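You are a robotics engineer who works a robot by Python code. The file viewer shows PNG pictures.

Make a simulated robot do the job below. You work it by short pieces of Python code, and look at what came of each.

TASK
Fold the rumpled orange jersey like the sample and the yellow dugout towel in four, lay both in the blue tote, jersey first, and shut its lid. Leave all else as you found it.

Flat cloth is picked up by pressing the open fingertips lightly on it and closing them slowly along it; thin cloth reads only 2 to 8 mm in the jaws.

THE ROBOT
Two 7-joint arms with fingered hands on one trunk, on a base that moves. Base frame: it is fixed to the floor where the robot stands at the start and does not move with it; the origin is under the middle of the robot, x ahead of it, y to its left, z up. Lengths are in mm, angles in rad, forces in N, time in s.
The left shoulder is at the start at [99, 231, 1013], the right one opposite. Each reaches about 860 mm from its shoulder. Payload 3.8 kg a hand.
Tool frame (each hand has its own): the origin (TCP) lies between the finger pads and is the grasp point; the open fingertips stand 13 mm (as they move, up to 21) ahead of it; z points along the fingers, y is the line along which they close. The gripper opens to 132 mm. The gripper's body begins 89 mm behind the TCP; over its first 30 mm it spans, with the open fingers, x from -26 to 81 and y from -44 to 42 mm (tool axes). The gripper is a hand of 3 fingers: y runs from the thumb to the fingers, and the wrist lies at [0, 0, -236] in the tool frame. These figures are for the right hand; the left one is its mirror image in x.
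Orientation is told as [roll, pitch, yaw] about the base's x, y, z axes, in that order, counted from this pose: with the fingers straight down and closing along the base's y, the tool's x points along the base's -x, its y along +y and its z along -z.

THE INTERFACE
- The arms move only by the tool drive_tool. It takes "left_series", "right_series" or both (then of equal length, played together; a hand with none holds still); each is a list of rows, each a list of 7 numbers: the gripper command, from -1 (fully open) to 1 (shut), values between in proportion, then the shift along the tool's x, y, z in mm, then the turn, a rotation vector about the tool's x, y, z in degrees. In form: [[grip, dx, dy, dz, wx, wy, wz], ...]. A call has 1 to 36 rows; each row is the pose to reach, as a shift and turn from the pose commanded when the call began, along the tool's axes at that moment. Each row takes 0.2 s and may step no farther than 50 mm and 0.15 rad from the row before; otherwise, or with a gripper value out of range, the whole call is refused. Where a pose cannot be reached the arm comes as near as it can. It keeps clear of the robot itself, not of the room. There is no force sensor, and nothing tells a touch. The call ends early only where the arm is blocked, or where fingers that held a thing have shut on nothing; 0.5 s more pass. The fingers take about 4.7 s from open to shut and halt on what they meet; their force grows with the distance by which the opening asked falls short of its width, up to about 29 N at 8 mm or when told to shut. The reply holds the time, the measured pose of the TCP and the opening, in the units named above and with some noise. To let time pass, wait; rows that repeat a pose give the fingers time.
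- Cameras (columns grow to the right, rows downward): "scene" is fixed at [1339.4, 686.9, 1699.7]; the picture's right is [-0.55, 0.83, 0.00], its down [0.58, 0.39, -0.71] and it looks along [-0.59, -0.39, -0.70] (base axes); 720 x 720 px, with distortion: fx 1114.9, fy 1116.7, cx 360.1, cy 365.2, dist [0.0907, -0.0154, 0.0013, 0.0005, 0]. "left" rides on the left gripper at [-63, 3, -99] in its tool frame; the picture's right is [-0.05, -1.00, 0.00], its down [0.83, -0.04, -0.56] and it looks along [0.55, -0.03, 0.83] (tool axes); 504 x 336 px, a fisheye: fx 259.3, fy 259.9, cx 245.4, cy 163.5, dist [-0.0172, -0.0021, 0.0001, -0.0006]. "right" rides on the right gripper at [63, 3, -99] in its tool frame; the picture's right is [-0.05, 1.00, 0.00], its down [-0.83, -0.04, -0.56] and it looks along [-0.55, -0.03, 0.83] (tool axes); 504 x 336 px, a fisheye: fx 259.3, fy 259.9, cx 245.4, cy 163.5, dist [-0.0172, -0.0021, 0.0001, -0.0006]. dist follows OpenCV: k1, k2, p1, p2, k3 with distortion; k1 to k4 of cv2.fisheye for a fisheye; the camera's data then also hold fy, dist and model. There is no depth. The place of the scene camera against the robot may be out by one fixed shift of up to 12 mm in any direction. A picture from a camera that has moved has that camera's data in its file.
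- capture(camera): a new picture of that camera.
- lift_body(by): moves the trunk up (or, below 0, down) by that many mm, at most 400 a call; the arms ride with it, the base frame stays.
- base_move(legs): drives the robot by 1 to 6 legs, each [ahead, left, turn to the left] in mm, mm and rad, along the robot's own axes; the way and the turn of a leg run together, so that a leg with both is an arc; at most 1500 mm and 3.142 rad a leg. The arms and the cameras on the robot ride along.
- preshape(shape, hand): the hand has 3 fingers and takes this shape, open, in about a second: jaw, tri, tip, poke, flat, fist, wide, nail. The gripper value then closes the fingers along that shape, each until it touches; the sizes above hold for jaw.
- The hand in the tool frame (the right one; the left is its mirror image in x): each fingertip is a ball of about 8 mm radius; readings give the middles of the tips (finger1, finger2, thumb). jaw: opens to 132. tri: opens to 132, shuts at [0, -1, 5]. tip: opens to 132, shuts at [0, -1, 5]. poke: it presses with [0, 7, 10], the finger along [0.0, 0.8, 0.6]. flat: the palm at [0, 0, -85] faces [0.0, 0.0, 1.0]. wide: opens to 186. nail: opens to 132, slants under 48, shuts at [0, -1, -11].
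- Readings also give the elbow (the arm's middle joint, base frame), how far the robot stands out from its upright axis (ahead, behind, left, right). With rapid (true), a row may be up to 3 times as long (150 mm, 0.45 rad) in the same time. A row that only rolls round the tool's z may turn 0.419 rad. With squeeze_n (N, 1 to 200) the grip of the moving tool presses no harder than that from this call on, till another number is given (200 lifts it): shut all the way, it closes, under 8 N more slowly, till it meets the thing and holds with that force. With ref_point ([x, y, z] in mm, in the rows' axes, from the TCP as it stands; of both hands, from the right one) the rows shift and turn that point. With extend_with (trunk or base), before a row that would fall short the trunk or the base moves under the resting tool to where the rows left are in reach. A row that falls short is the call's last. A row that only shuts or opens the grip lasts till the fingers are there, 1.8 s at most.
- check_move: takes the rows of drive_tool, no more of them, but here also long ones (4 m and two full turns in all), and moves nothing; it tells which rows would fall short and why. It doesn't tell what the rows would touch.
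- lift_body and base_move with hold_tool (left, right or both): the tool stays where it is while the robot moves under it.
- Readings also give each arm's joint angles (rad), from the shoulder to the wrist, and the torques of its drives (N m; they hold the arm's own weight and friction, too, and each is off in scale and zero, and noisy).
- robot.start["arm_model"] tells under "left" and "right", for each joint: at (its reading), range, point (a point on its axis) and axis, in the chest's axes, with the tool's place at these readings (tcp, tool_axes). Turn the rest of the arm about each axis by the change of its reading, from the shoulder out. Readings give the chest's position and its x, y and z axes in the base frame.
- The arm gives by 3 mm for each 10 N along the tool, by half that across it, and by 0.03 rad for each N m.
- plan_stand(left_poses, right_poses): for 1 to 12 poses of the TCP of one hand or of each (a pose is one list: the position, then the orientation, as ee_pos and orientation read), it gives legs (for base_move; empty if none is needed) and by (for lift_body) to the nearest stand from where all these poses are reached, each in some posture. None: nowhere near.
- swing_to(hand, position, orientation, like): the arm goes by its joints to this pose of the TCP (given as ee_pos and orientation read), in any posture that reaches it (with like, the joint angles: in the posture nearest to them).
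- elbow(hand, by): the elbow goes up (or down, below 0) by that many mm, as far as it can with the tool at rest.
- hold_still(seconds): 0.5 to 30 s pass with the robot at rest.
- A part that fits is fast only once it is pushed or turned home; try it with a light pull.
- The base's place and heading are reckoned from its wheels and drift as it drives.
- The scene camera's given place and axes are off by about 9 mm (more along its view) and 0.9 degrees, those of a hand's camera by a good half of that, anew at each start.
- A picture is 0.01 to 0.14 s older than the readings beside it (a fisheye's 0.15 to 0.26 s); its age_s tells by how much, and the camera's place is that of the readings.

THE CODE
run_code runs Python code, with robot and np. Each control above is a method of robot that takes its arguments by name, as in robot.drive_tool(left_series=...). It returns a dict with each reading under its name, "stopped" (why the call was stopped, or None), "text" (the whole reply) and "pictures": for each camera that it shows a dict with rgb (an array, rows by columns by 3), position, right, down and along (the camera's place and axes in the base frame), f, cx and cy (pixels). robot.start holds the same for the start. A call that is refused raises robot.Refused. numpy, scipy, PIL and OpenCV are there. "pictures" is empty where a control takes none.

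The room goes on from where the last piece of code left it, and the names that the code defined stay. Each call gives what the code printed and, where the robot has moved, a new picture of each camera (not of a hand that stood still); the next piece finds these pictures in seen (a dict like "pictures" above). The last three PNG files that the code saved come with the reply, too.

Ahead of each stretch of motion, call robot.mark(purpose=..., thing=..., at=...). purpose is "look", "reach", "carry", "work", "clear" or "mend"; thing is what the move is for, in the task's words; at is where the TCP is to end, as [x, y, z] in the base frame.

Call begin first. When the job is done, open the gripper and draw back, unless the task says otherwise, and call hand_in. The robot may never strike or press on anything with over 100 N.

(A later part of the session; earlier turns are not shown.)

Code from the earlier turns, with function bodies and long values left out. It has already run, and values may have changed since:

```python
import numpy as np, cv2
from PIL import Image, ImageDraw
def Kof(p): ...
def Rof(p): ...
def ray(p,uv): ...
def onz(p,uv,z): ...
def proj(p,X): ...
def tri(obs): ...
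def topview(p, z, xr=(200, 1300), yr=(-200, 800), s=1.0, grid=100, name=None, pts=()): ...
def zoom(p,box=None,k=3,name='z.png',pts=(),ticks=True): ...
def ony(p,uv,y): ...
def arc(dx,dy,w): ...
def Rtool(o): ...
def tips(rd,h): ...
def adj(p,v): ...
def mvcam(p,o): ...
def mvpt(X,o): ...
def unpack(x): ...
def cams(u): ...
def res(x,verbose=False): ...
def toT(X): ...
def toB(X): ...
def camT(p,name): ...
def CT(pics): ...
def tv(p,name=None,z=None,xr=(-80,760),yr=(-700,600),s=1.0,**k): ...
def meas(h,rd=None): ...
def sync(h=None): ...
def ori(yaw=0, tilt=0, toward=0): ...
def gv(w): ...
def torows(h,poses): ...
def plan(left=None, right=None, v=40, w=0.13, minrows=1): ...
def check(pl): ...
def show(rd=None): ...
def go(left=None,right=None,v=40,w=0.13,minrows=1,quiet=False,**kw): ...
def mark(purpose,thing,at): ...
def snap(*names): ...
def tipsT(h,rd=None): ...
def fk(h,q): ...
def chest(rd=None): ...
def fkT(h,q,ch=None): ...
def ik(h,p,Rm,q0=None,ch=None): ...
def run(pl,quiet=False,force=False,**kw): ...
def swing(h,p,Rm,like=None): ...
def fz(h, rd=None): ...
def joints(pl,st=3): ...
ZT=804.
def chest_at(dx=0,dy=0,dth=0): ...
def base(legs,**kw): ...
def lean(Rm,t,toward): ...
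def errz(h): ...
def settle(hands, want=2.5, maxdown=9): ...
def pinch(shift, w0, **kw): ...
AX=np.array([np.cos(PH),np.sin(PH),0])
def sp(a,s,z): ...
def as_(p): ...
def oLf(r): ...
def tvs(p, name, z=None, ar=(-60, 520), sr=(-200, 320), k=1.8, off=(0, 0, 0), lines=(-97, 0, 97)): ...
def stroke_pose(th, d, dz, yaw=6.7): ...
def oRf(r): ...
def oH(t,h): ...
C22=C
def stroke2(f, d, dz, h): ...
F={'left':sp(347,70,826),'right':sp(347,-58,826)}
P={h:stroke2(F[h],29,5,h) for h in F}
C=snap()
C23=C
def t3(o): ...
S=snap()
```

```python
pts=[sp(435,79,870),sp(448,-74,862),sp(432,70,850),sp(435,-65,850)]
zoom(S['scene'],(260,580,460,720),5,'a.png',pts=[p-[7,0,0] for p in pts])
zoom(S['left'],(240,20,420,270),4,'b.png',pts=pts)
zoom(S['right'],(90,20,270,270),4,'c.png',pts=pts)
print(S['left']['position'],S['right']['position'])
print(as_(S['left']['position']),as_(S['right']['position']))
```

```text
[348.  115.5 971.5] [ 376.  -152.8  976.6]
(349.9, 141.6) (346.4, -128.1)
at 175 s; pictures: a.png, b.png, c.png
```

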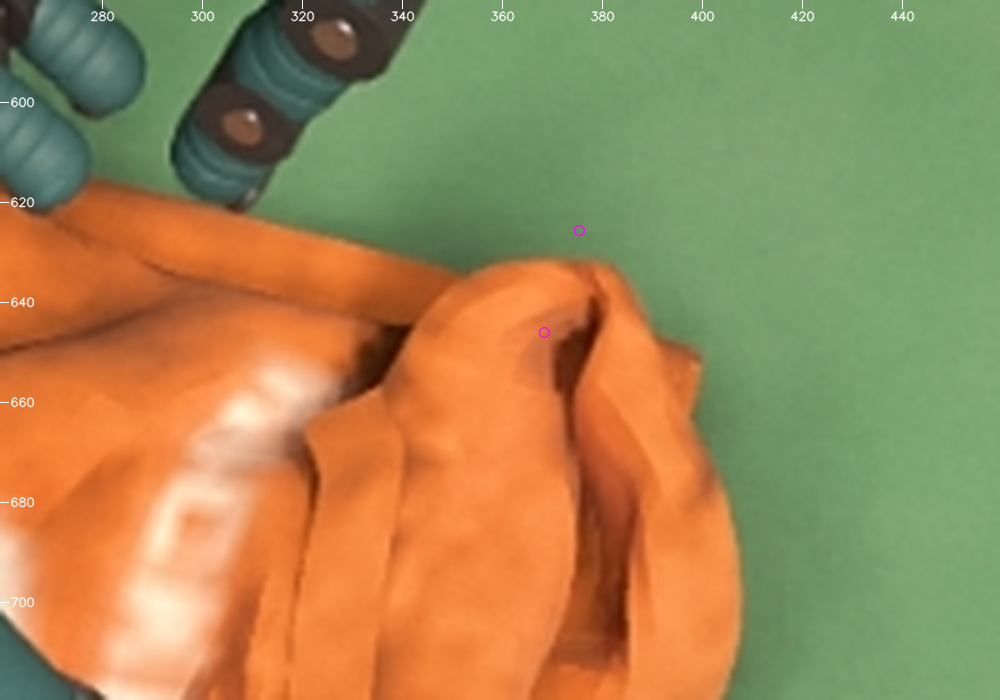

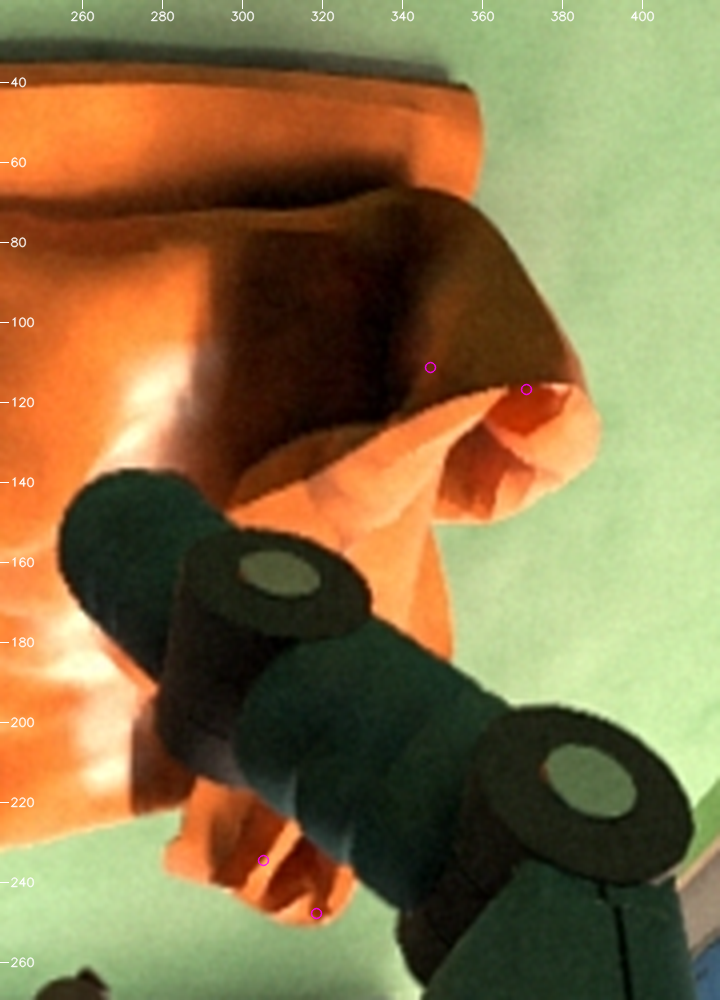

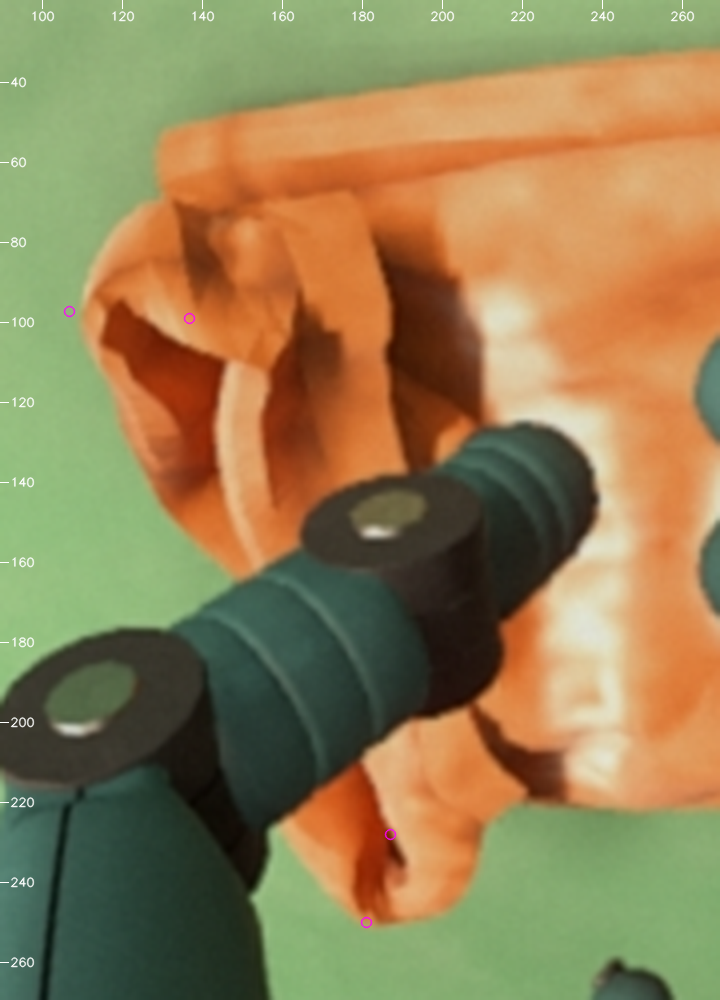

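```python
mark('mend','orange jersey',sp(436,68,850))
pl=plan(left=[(sp(375,68,905),oH(10,'left'),gv(70)),(sp(434,68,912),oH(12,'left'),gv(70))],
        right=[(sp(377,-62,905),oH(10,'right'),gv(70)),(sp(436,-64,910),oH(12,'right'),gv(70))],v=12)
print(len(pl['left']),check(pl)); joints(pl)
run(pl)
S=snap()
pts=[sp(435,79,870),sp(448,-74,862),sp(434,68,850),sp(436,-64,848)]
zoom(S['scene'],(240,520,480,720),4,'a.png',pts=[p-[7,0,0] for p in pts])
zoom(S['left'],None,2,'b.png',pts=pts)
zoom(S['right'],None,2,'c.png',pts=pts)
```

```text
7 every row is in reach
left fingertips at the last pose, as now bent (base frame): [[863.0, 401.0, 902.0], [886.0, 405.0, 906.0], [868.0, 430.0, 912.0]]
right fingertips at the last pose, as now bent (base frame): [[1013.0, 438.0, 901.0], [990.0, 432.0, 904.0], [995.0, 462.0, 910.0]]
left [390.8  45.6 907.4] [2.35, 0.79, -1.38, 1.29, -1.41, 1.49, 1.1] 0.0
left [425.9  49.7 911.7] [2.36, 0.73, -1.39, 1.11, -1.43, 1.49, 0.98] 0.0
left [440.1  52.2 912. ] [2.36, 0.7, -1.39, 1.03, -1.43, 1.48, 0.93] 0.0
right [408.6 -83.4 906.8] [2.13, 0.92, -1.05, 1.32, 1.58, -1.66, -2.34] 0.0
right [443.8 -80.6 909.8] [2.16, 0.84, -1.07, 1.13, 1.54, -1.64, -2.46] 0.0
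right [457.5 -78.7 910. ] [2.18, 0.81, -1.08, 1.04, 1.53, -1.63, -2.51] 0.0
left at [439.4  52.3 912.4] err [-0.7  0.2  0.4] 0.006 w 69.6 q [ 2.35  0.7  -1.38  1.03 -1.44  1.49  0.92] tq [18.3   5.06  6.13 -1.61 -0.1  -0.3   0.05]
right at [457.  -78.3 910.6] err [-0.5  0.4  0.6] 0.003 w 69.0 q [ 2.18  0.81 -1.08  1.05  1.53 -1.62 -2.5 ] tq [13.37  4.45  8.03  0.45 -0.1   0.44  0.08]
t 176.4 stopped None trunk [-292.0, 189.0] base [-236.6    0.7] {"left joints allow a turn about the tool's z of": [3.84, -2.094], "right joints allow a turn about the tool's z of": [5.411, -0.349]}
at 176 s; pictures: scene, right, left, a.png, b.png, c.png
```

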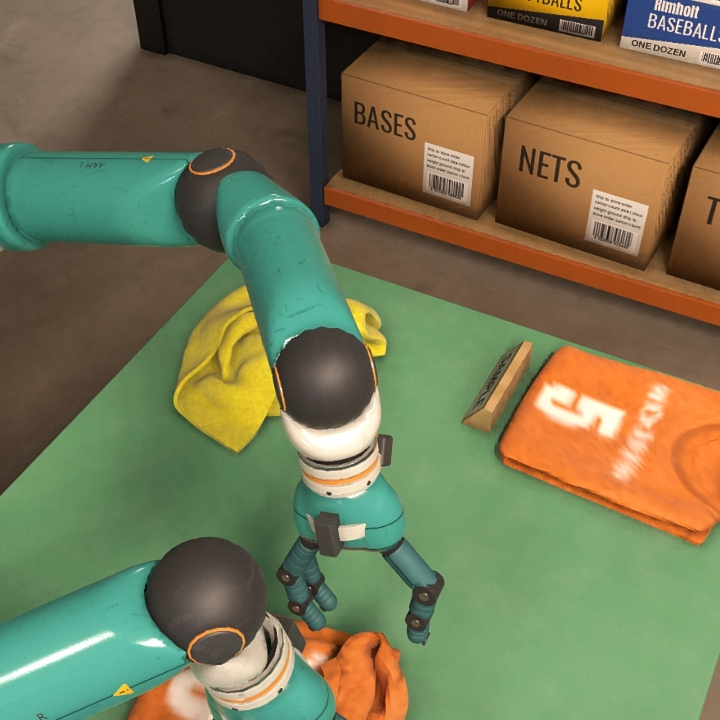

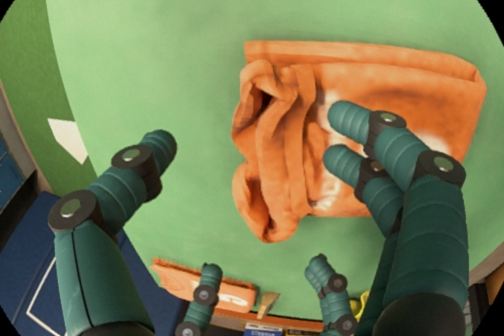

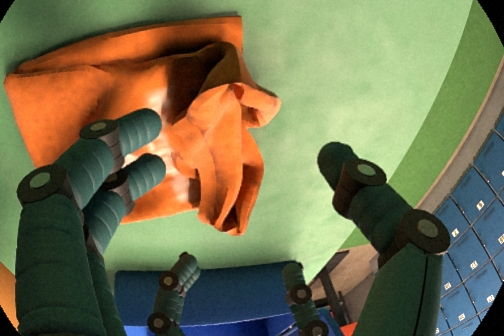

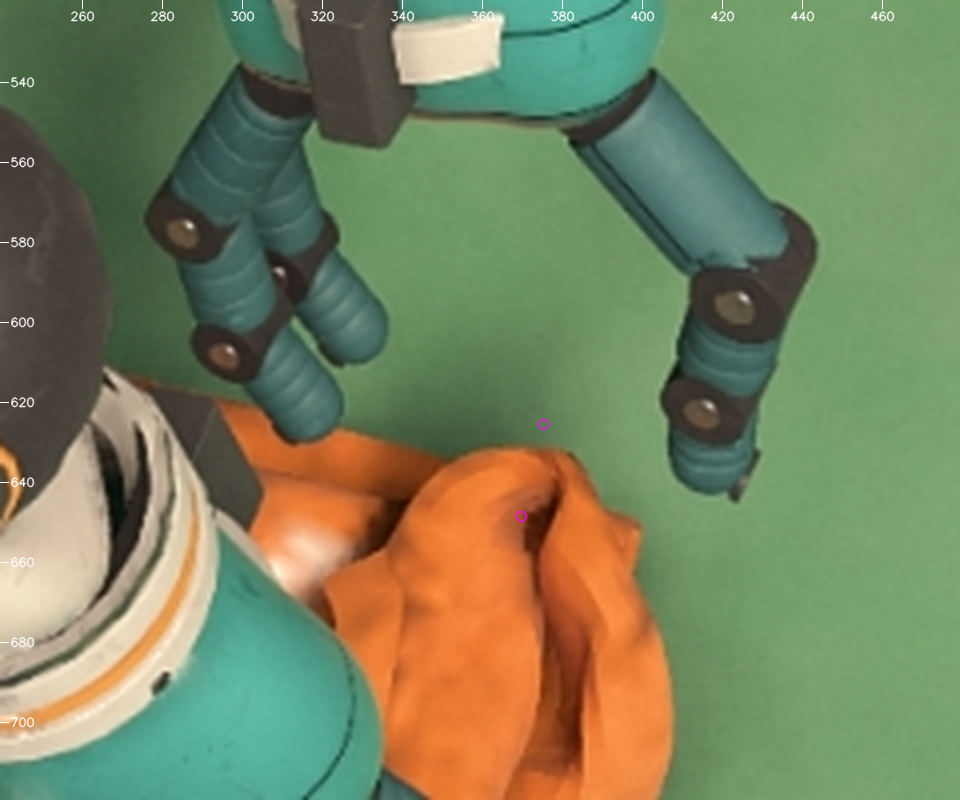

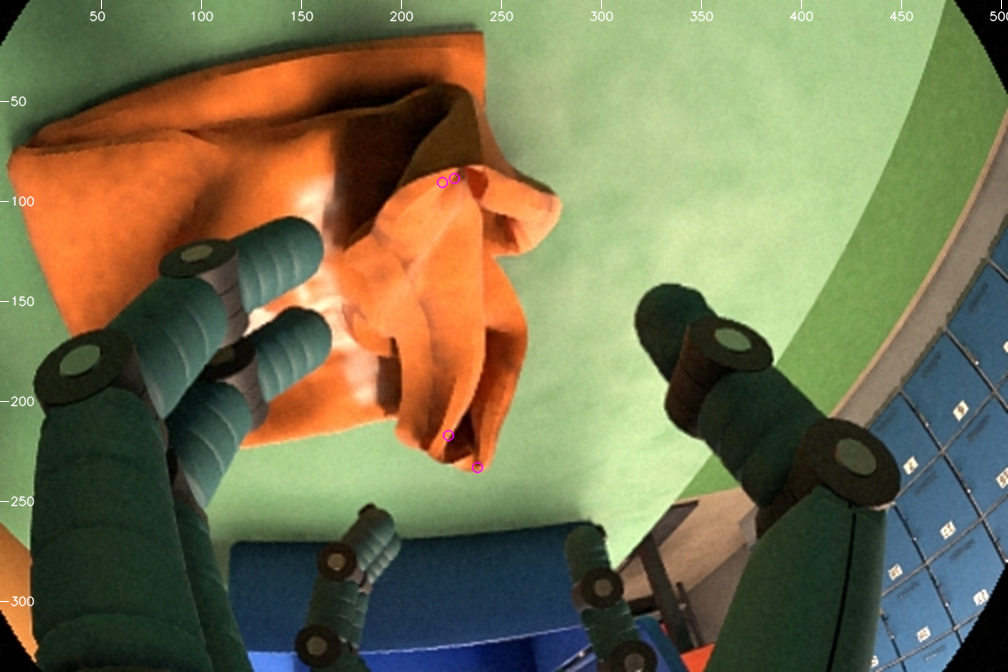

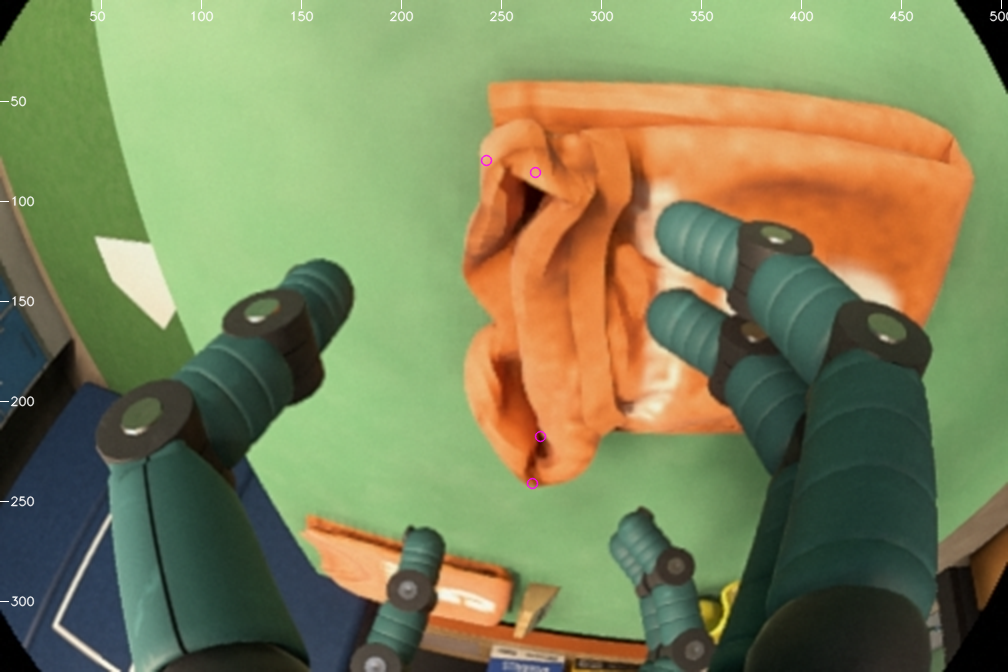

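```python
mark('mend','orange jersey',sp(433,69,855))
go(left=[(sp(430,69,875),oH(12,'left')),(sp(431,69,850),oH(12,'left'))],right=[(sp(431,-65,873),oH(12,'right')),(sp(432,-65,848),oH(12,'right'))],v=20,quiet=True)
pinch({'left':AX*6+[0,0,7],'right':AX*8+[0,0,5]},70)
S=snap()
zoom(S['scene'],(240,520,480,720),4,'a.png')
zoom(S['left'],None,2,'b.png')
zoom(S['right'],None,2,'c.png')
```

```text
left at [442.3  53.3 856.9] err [-0.7 -0.2 -0.1] 0.004 w 0.0 q [ 2.28  0.71 -1.44  1.09 -1.46  1.38  0.96] tq [18.08  4.85  6.63 -1.81 -0.1  -0.27  0.03]
right at [461.8 -79.3 852.8] err [ 0.2 -0.1 -0.2] 0.004 w 0.0 q [ 2.07  0.81 -1.08  1.1   1.48 -1.54 -2.49] tq [13.61  4.74  8.51  0.42 -0.05  0.39  0.09]
t 184.7 stopped None trunk [-292.0, 189.0] base [-236.6    0.7] {"left joints allow a turn about the tool's z of": [3.84, -2.094], "right joints allow a turn about the tool's z of": [5.411, -0.524]}
left [[-12.1, 3.6, 6.1], [12.4, 5.2, 4.6], [0.4, -9.7, 5.0]]
right [[11.8, 6.1, 5.7], [-12.4, 7.1, 5.2], [0.4, -7.1, 4.5]]
at 185 s; pictures: scene, right, left, a.png, b.png, c.png
```

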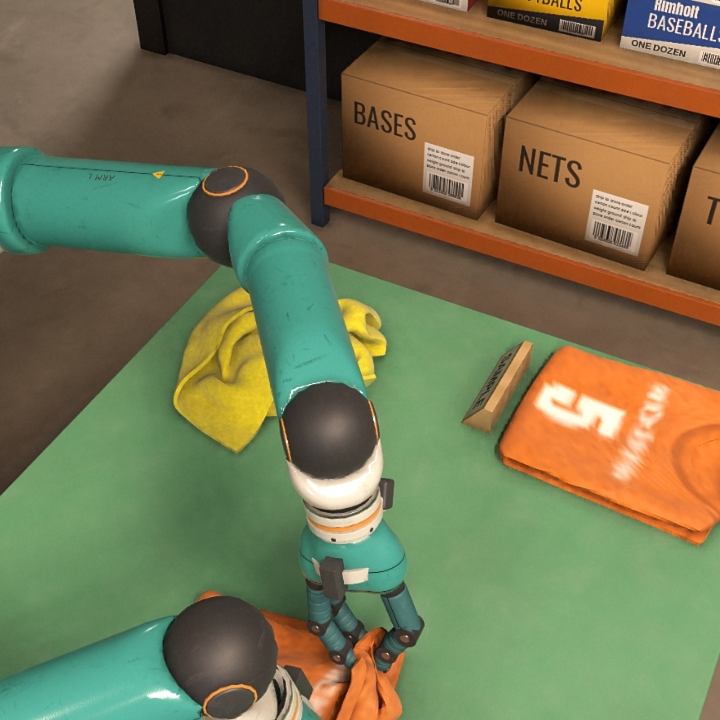

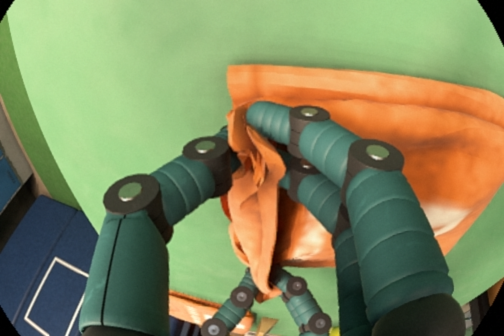

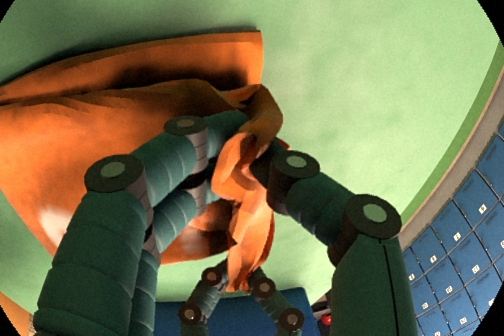

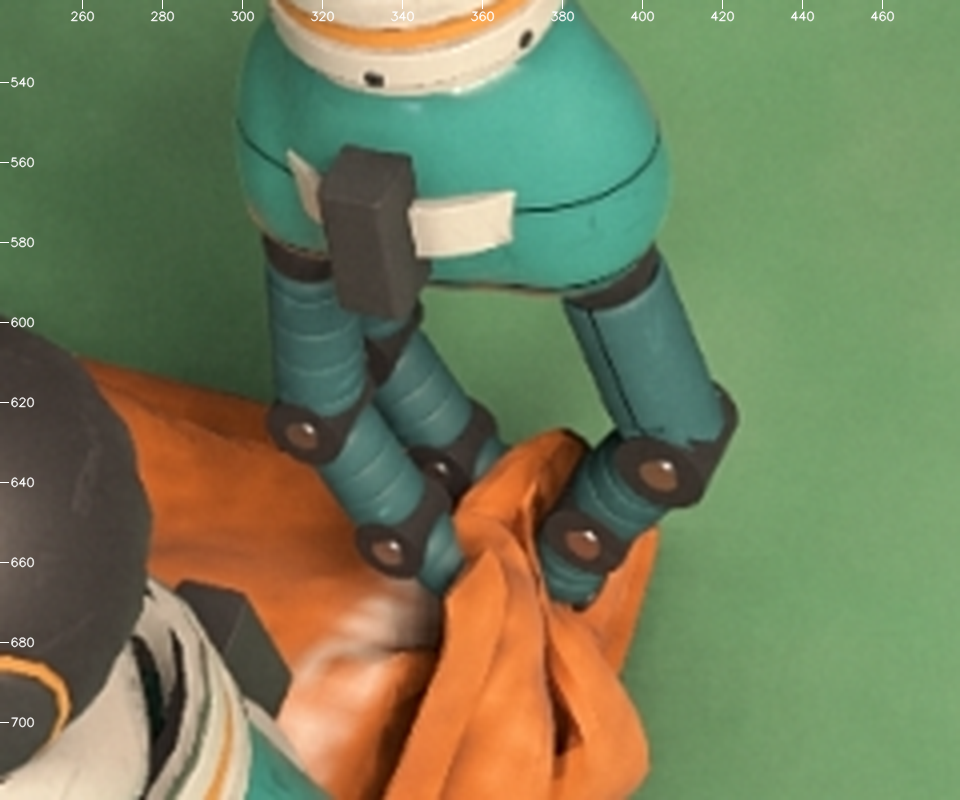

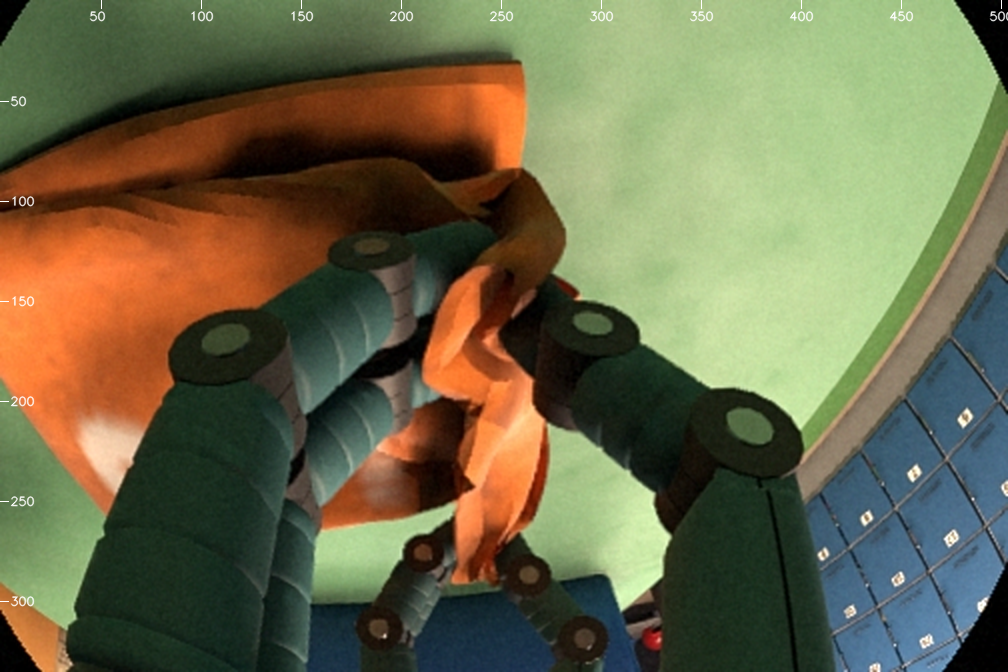

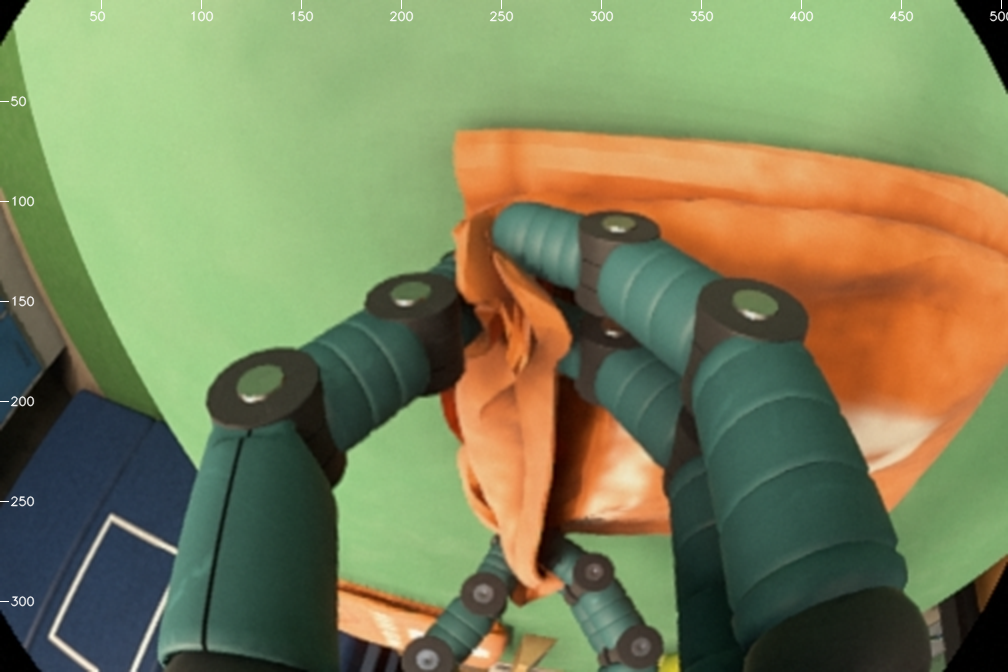

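```python
mark('work','orange jersey',sp(340,76,945))
W=[(400,905,10),(320,962,6),(240,980,2),(205,978,0),(250,975,-3),(335,942,-5)]
sl=[70,72,74,75,76,76]; sr=[-65]*6
pl=plan(left=[(sp(a,s,z),oH(t,'left')) for (a,z,t),s in zip(W,sl)],right=[(sp(a+3,s,z-3),oH(t,'right')) for (a,z,t),s in zip(W,sr)],v=22)
print(len(pl['left']),check(pl)); joints(pl)
```

```text
19 every row is in reach
left fingertips at the last pose, as now bent (base frame): [[876.0, 310.0, 935.0], [899.0, 315.0, 939.0], [884.0, 326.0, 936.0]]
right fingertips at the last pose, as now bent (base frame): [[1035.0, 348.0, 932.0], [1012.0, 342.0, 935.0], [1020.0, 358.0, 934.0]]
left [403.5  50.  907.6] [2.36, 0.77, -1.4, 1.22, -1.39, 1.48, 1.04] 0.0
left [352.   45.2 949.5] [2.43, 0.84, -1.36, 1.36, -1.31, 1.57, 1.16] 0.0
left [292.5  39.7 972.9] [2.47, 0.9, -1.32, 1.53, -1.21, 1.62, 1.3] 0.0
left [223.   33.4 979.1] [2.5, 0.95, -1.29, 1.73, -1.11, 1.61, 1.48] 0.0
left [260.5  39.2 974.5] [2.46, 0.9, -1.3, 1.54, -1.1, 1.66, 1.34] 0.0
left [321.4  46.5 953.4] [2.41, 0.81, -1.34, 1.27, -1.15, 1.69, 1.14] 0.0
left [340.8  48.6 942. ] [2.4, 0.78, -1.35, 1.18, -1.16, 1.69, 1.07] 0.0
right [422.2 -83.8 904.6] [2.13, 0.88, -1.05, 1.24, 1.56, -1.66, -2.4] 0.0
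right [370.9 -89.9 946.5] [2.17, 0.96, -1.0, 1.39, 1.66, -1.78, -2.27] 0.0
right [311.6 -96.8 969.9] [2.19, 1.04, -0.95, 1.58, 1.79, -1.85, -2.12] 0.0
right [ 242.2 -105.   976.1] [2.18, 1.13, -0.91, 1.8, 1.94, -1.87, -1.94] 0.0
right [ 279.9 -100.6  971.5] [2.19, 1.05, -0.95, 1.58, 1.91, -1.91, -2.06] 0.0
right [340.8 -93.4 950.4] [2.2, 0.92, -1.02, 1.29, 1.8, -1.91, -2.26] 0.0
right [360.3 -91.1 939. ] [2.2, 0.87, -1.04, 1.18, 1.77, -1.91, -2.33] 0.0
at 185 s; pictures: scene
```

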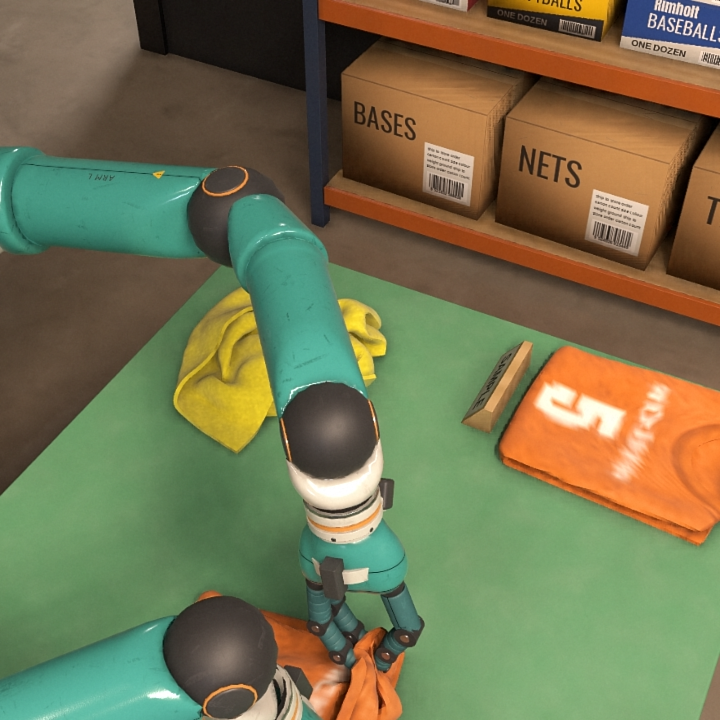

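```python
W1=W[:4]
pl=plan(left=[(sp(a,s,z),oH(t,'left')) for (a,z,t),s in zip(W1,sl)],right=[(sp(a+3,s,z-3),oH(t,'right')) for (a,z,t),s in zip(W1,sr)],v=22)
run(pl)
S=snap()
zoom(S['scene'],(60,400,480,720),2.4,'a.png')
zoom(S['left'],None,2,'b.png')
zoom(S['right'],None,2,'c.png')
```

```text
left at [211.4  33.2 978.3] err [-0.4  0.8  0.3] 0.004 w 0.0 q [ 2.5   0.95 -1.28  1.76 -1.09  1.62  1.51] tq [14.25  3.72  7.16 -2.89  0.2   0.18 -0.02]
right at [ 231.5 -106.2  975.2] err [0.3 0.1 0.2] 0.008 w 0.0 q [ 2.24  1.17 -0.99  1.83  1.99 -1.81 -1.93] tq [ 9.49  2.01  8.5  -1.71  0.03 -0.15  0.04]
t 188.2 stopped None trunk [-292.0, 189.0] base [-236.6    0.7] {"left joints allow a turn about the tool's z of": [4.538, -1.745], "right joints allow a turn about the tool's z of": [5.236, -1.047]}
at 189 s; pictures: scene, right, left, a.png, b.png, c.png
```

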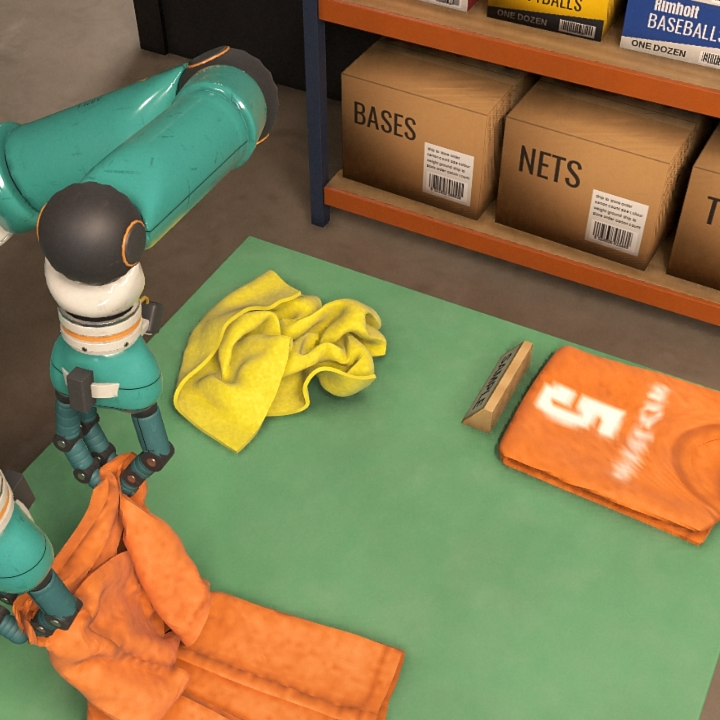

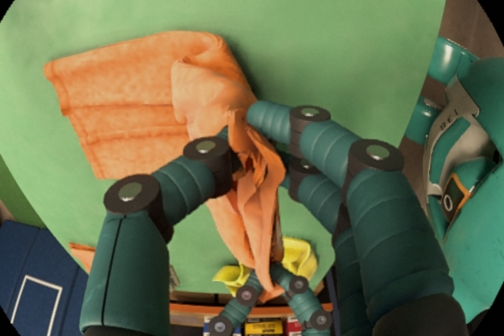

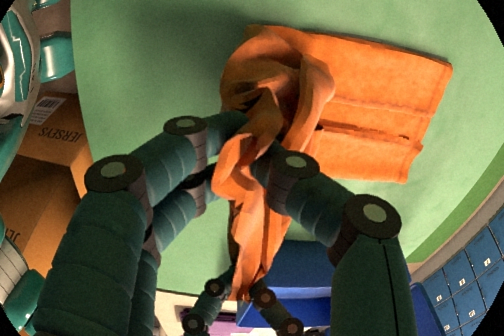

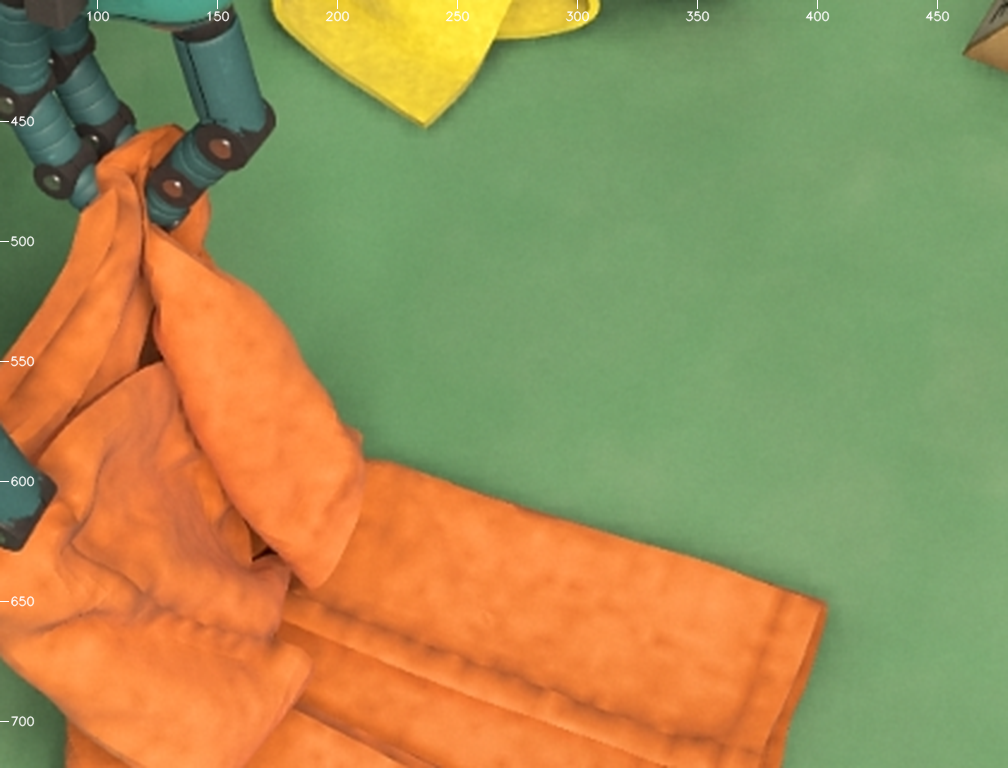

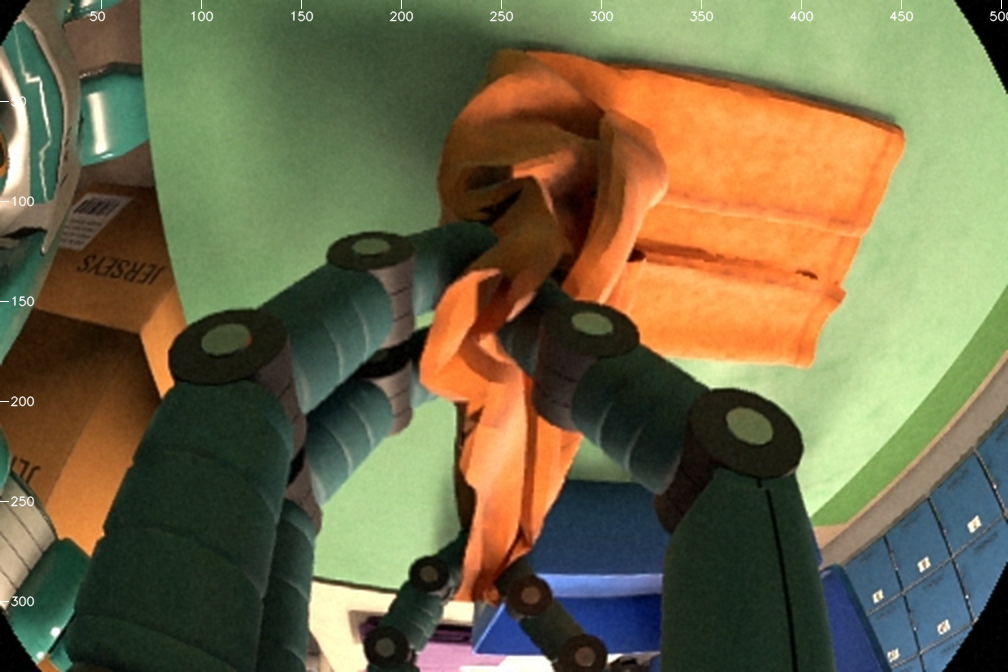

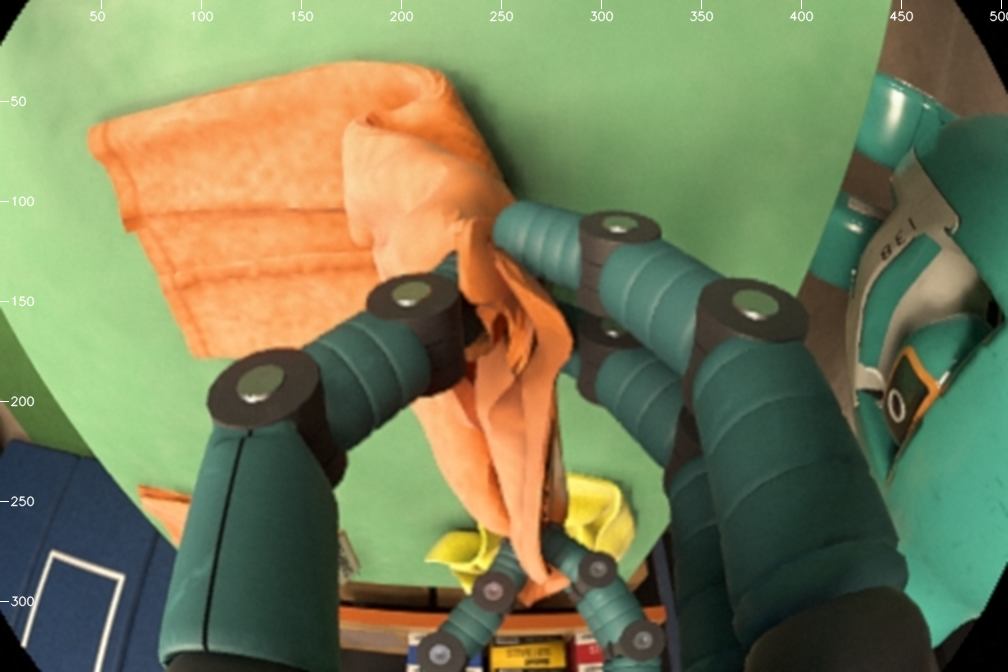

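```python
A=tvs(S['left'],None,z=ZT+8,ar=(120,500),sr=(-160,160),k=1.6)
B=tvs(S['right'],None,z=ZT+8,ar=(120,500),sr=(-160,160),k=1.6)
Image.fromarray(np.hstack([A,B])).save('a.png')
for n,uv in [('left',(250,25)),('left',(451,64)),('left',(405,183)),('right',(44,64)),('right',(222,38)),('right',(97,178))]:
    print(n,uv,as_(onz(S[n],uv,ZT+6)))
```

```text
left (250, 25) (208.9, 96.5)
left (451, 64) (456.4, 100.7)
left (405, 183) (474.5, -104.0)
right (44, 64) (455.1, -91.6)
right (222, 38) (231.0, -75.3)
right (97, 178) (451.5, 101.4)
at 189 s; pictures: a.png
```

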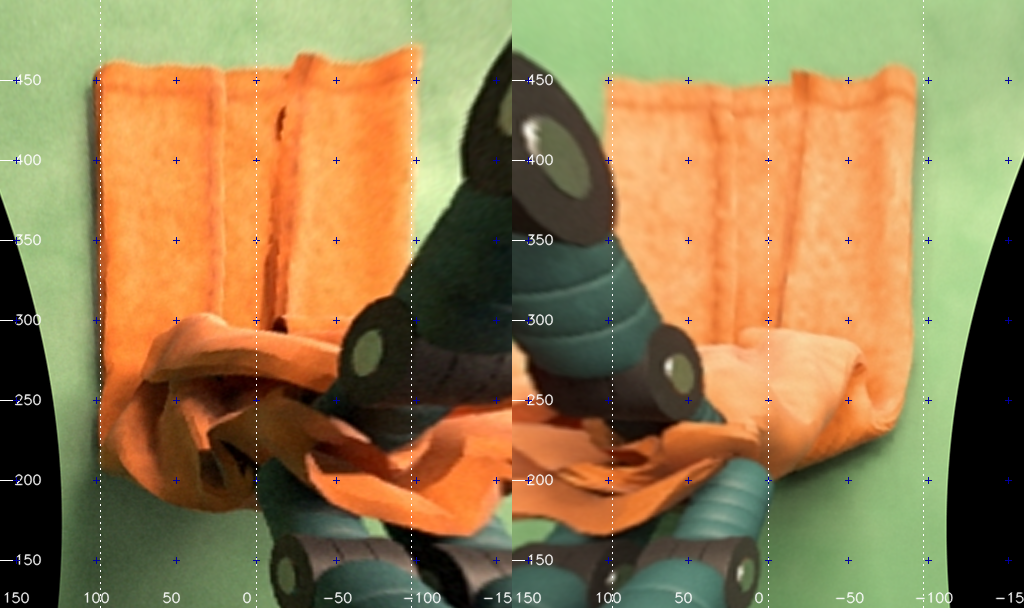

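```python
mark('work','orange jersey',sp(345,76,932))
W2=[(260,972,-3),(345,932,-5)]
pl=plan(left=[(sp(a,76,z),oH(t,'left')) for (a,z,t) in W2],right=[(sp(a+3,-66,z-3),oH(t,'right')) for (a,z,t) in W2],v=22)
run(pl)
S=snap()
zoom(S['left'],None,2,'b.png')
zoom(S['right'],None,2,'c.png')
A=tvs(S['left'],None,z=ZT+12,ar=(120,500),sr=(-160,160),k=1.6)
B=tvs(S['right'],None,z=ZT+12,ar=(120,500),sr=(-160,160),k=1.6)
Image.fromarray(np.hstack([A,B])).save('a.png')
```

```text
left at [350.3  50.5 931.4] err [-0.5  0.8 -0.6] 0.006 w 0.0 q [ 2.38  0.76 -1.34  1.14 -1.19  1.7   1.04] tq [17.14  5.22  6.55 -1.51 -0.03  0.01  0.05]
right at [370.4 -91.6 928.9] err [ 0.1 -0.7 -0.1] 0.002 w 0.0 q [ 2.25  0.88 -1.17  1.14  1.83 -1.83 -2.38] tq [13.3   2.82  7.78 -0.43 -0.06 -0.16  0.1 ]
t 190.8 stopped None trunk [-292.0, 189.0] base [-236.4    0.8] {"left joints allow a turn about the tool's z of": [4.014, -2.094], "right joints allow a turn about the tool's z of": [5.585, -0.524]}
at 191 s; pictures: scene, right, left, b.png, c.png, a.png
```

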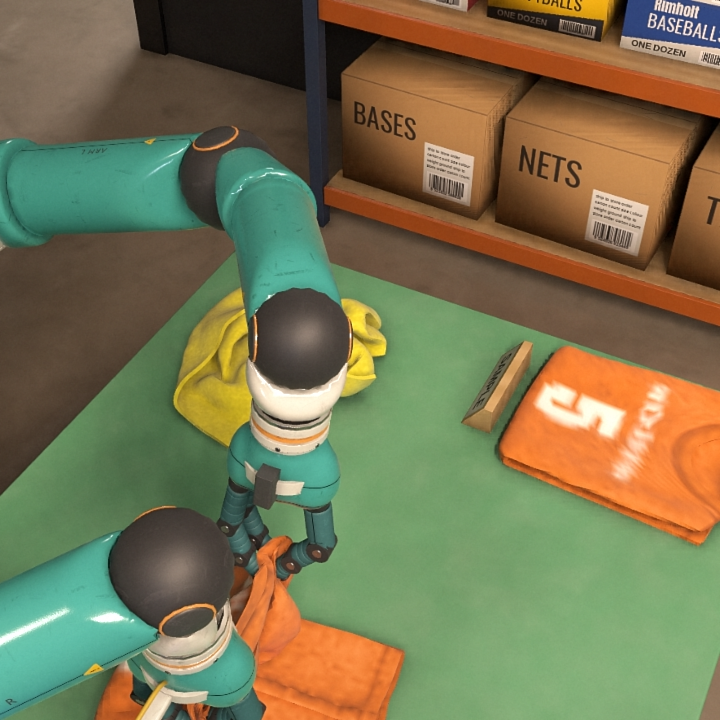

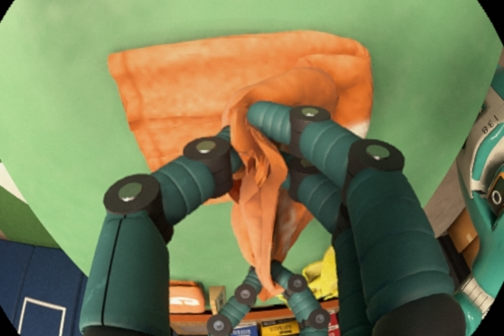

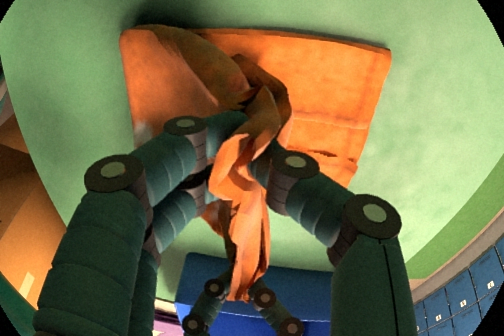

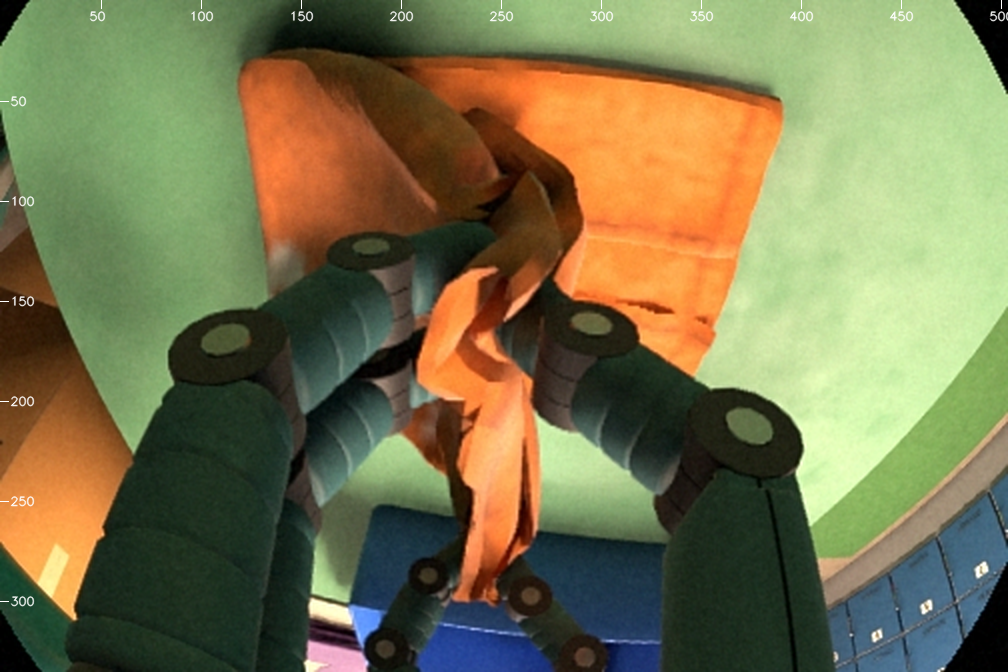

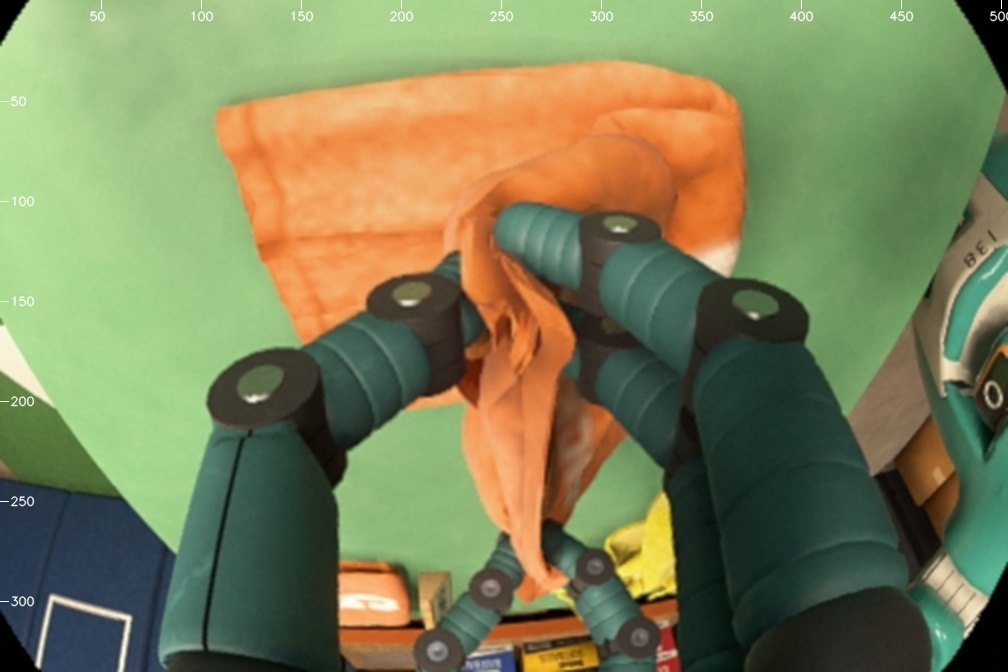

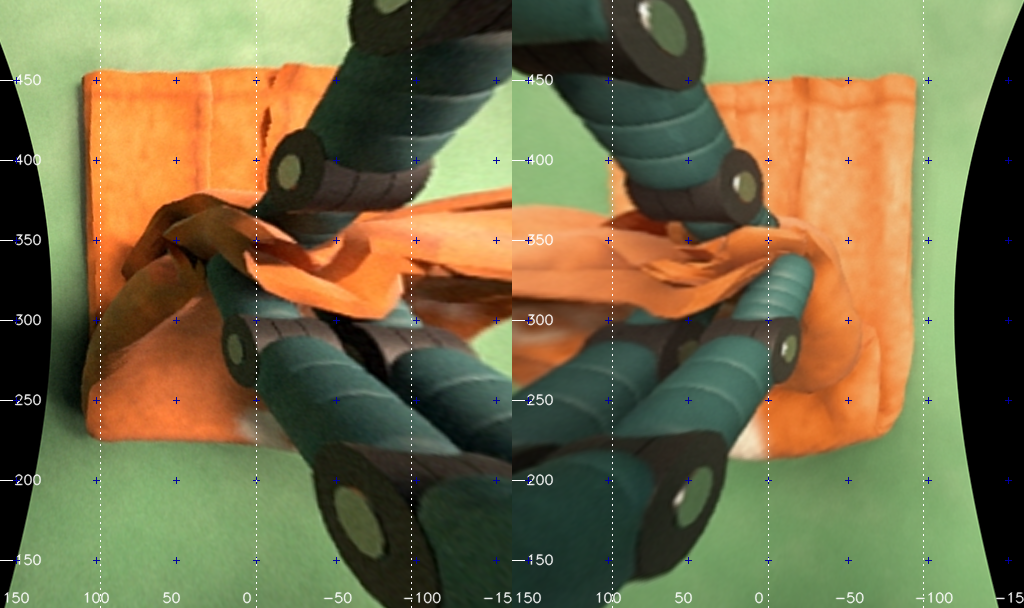

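```python
mark('work','orange jersey',sp(395,77,855))
W3=[(380,892,-4),(395,856,-3)]
pl=plan(left=[(sp(a,77,z),oH(t,'left')) for (a,z,t) in W3],right=[(sp(a+3,-67,z-3),oH(t,'right')) for (a,z,t) in W3],v=18)
run(pl)
S=snap()
zoom(S['left'],None,2,'b.png')
zoom(S['right'],None,2,'c.png')
A=tvs(S['left'],None,z=ZT+14,ar=(150,520),sr=(-160,160),k=1.6)
B=tvs(S['right'],None,z=ZT+14,ar=(150,520),sr=(-160,160),k=1.6)
Image.fromarray(np.hstack([A,B])).save('a.png')
```

```text
left at [400.   56.9 855.6] err [-0.3  0.4 -0.4] 0.007 w 0.0 q [ 2.26  0.67 -1.39  0.97 -1.28  1.58  0.89] tq [18.57  6.12  5.91 -1.6  -0.03 -0.01  0.07]
right at [420.3 -85.7 852.8] err [ 0.2  0.4 -0.2] 0.002 w 0.0 q [ 2.15  0.77 -1.22  0.95  1.73 -1.69 -2.54] tq [13.99  4.85  7.75  0.06 -0.06  0.07  0.11]
t 192.5 stopped None trunk [-292.0, 189.0] base [-236.6    0.7] {"left joints allow a turn about the tool's z of": [3.84, -2.094], "right joints allow a turn about the tool's z of": [5.585, -0.349]}
at 193 s; pictures: scene, right, left, b.png, c.png, a.png
```

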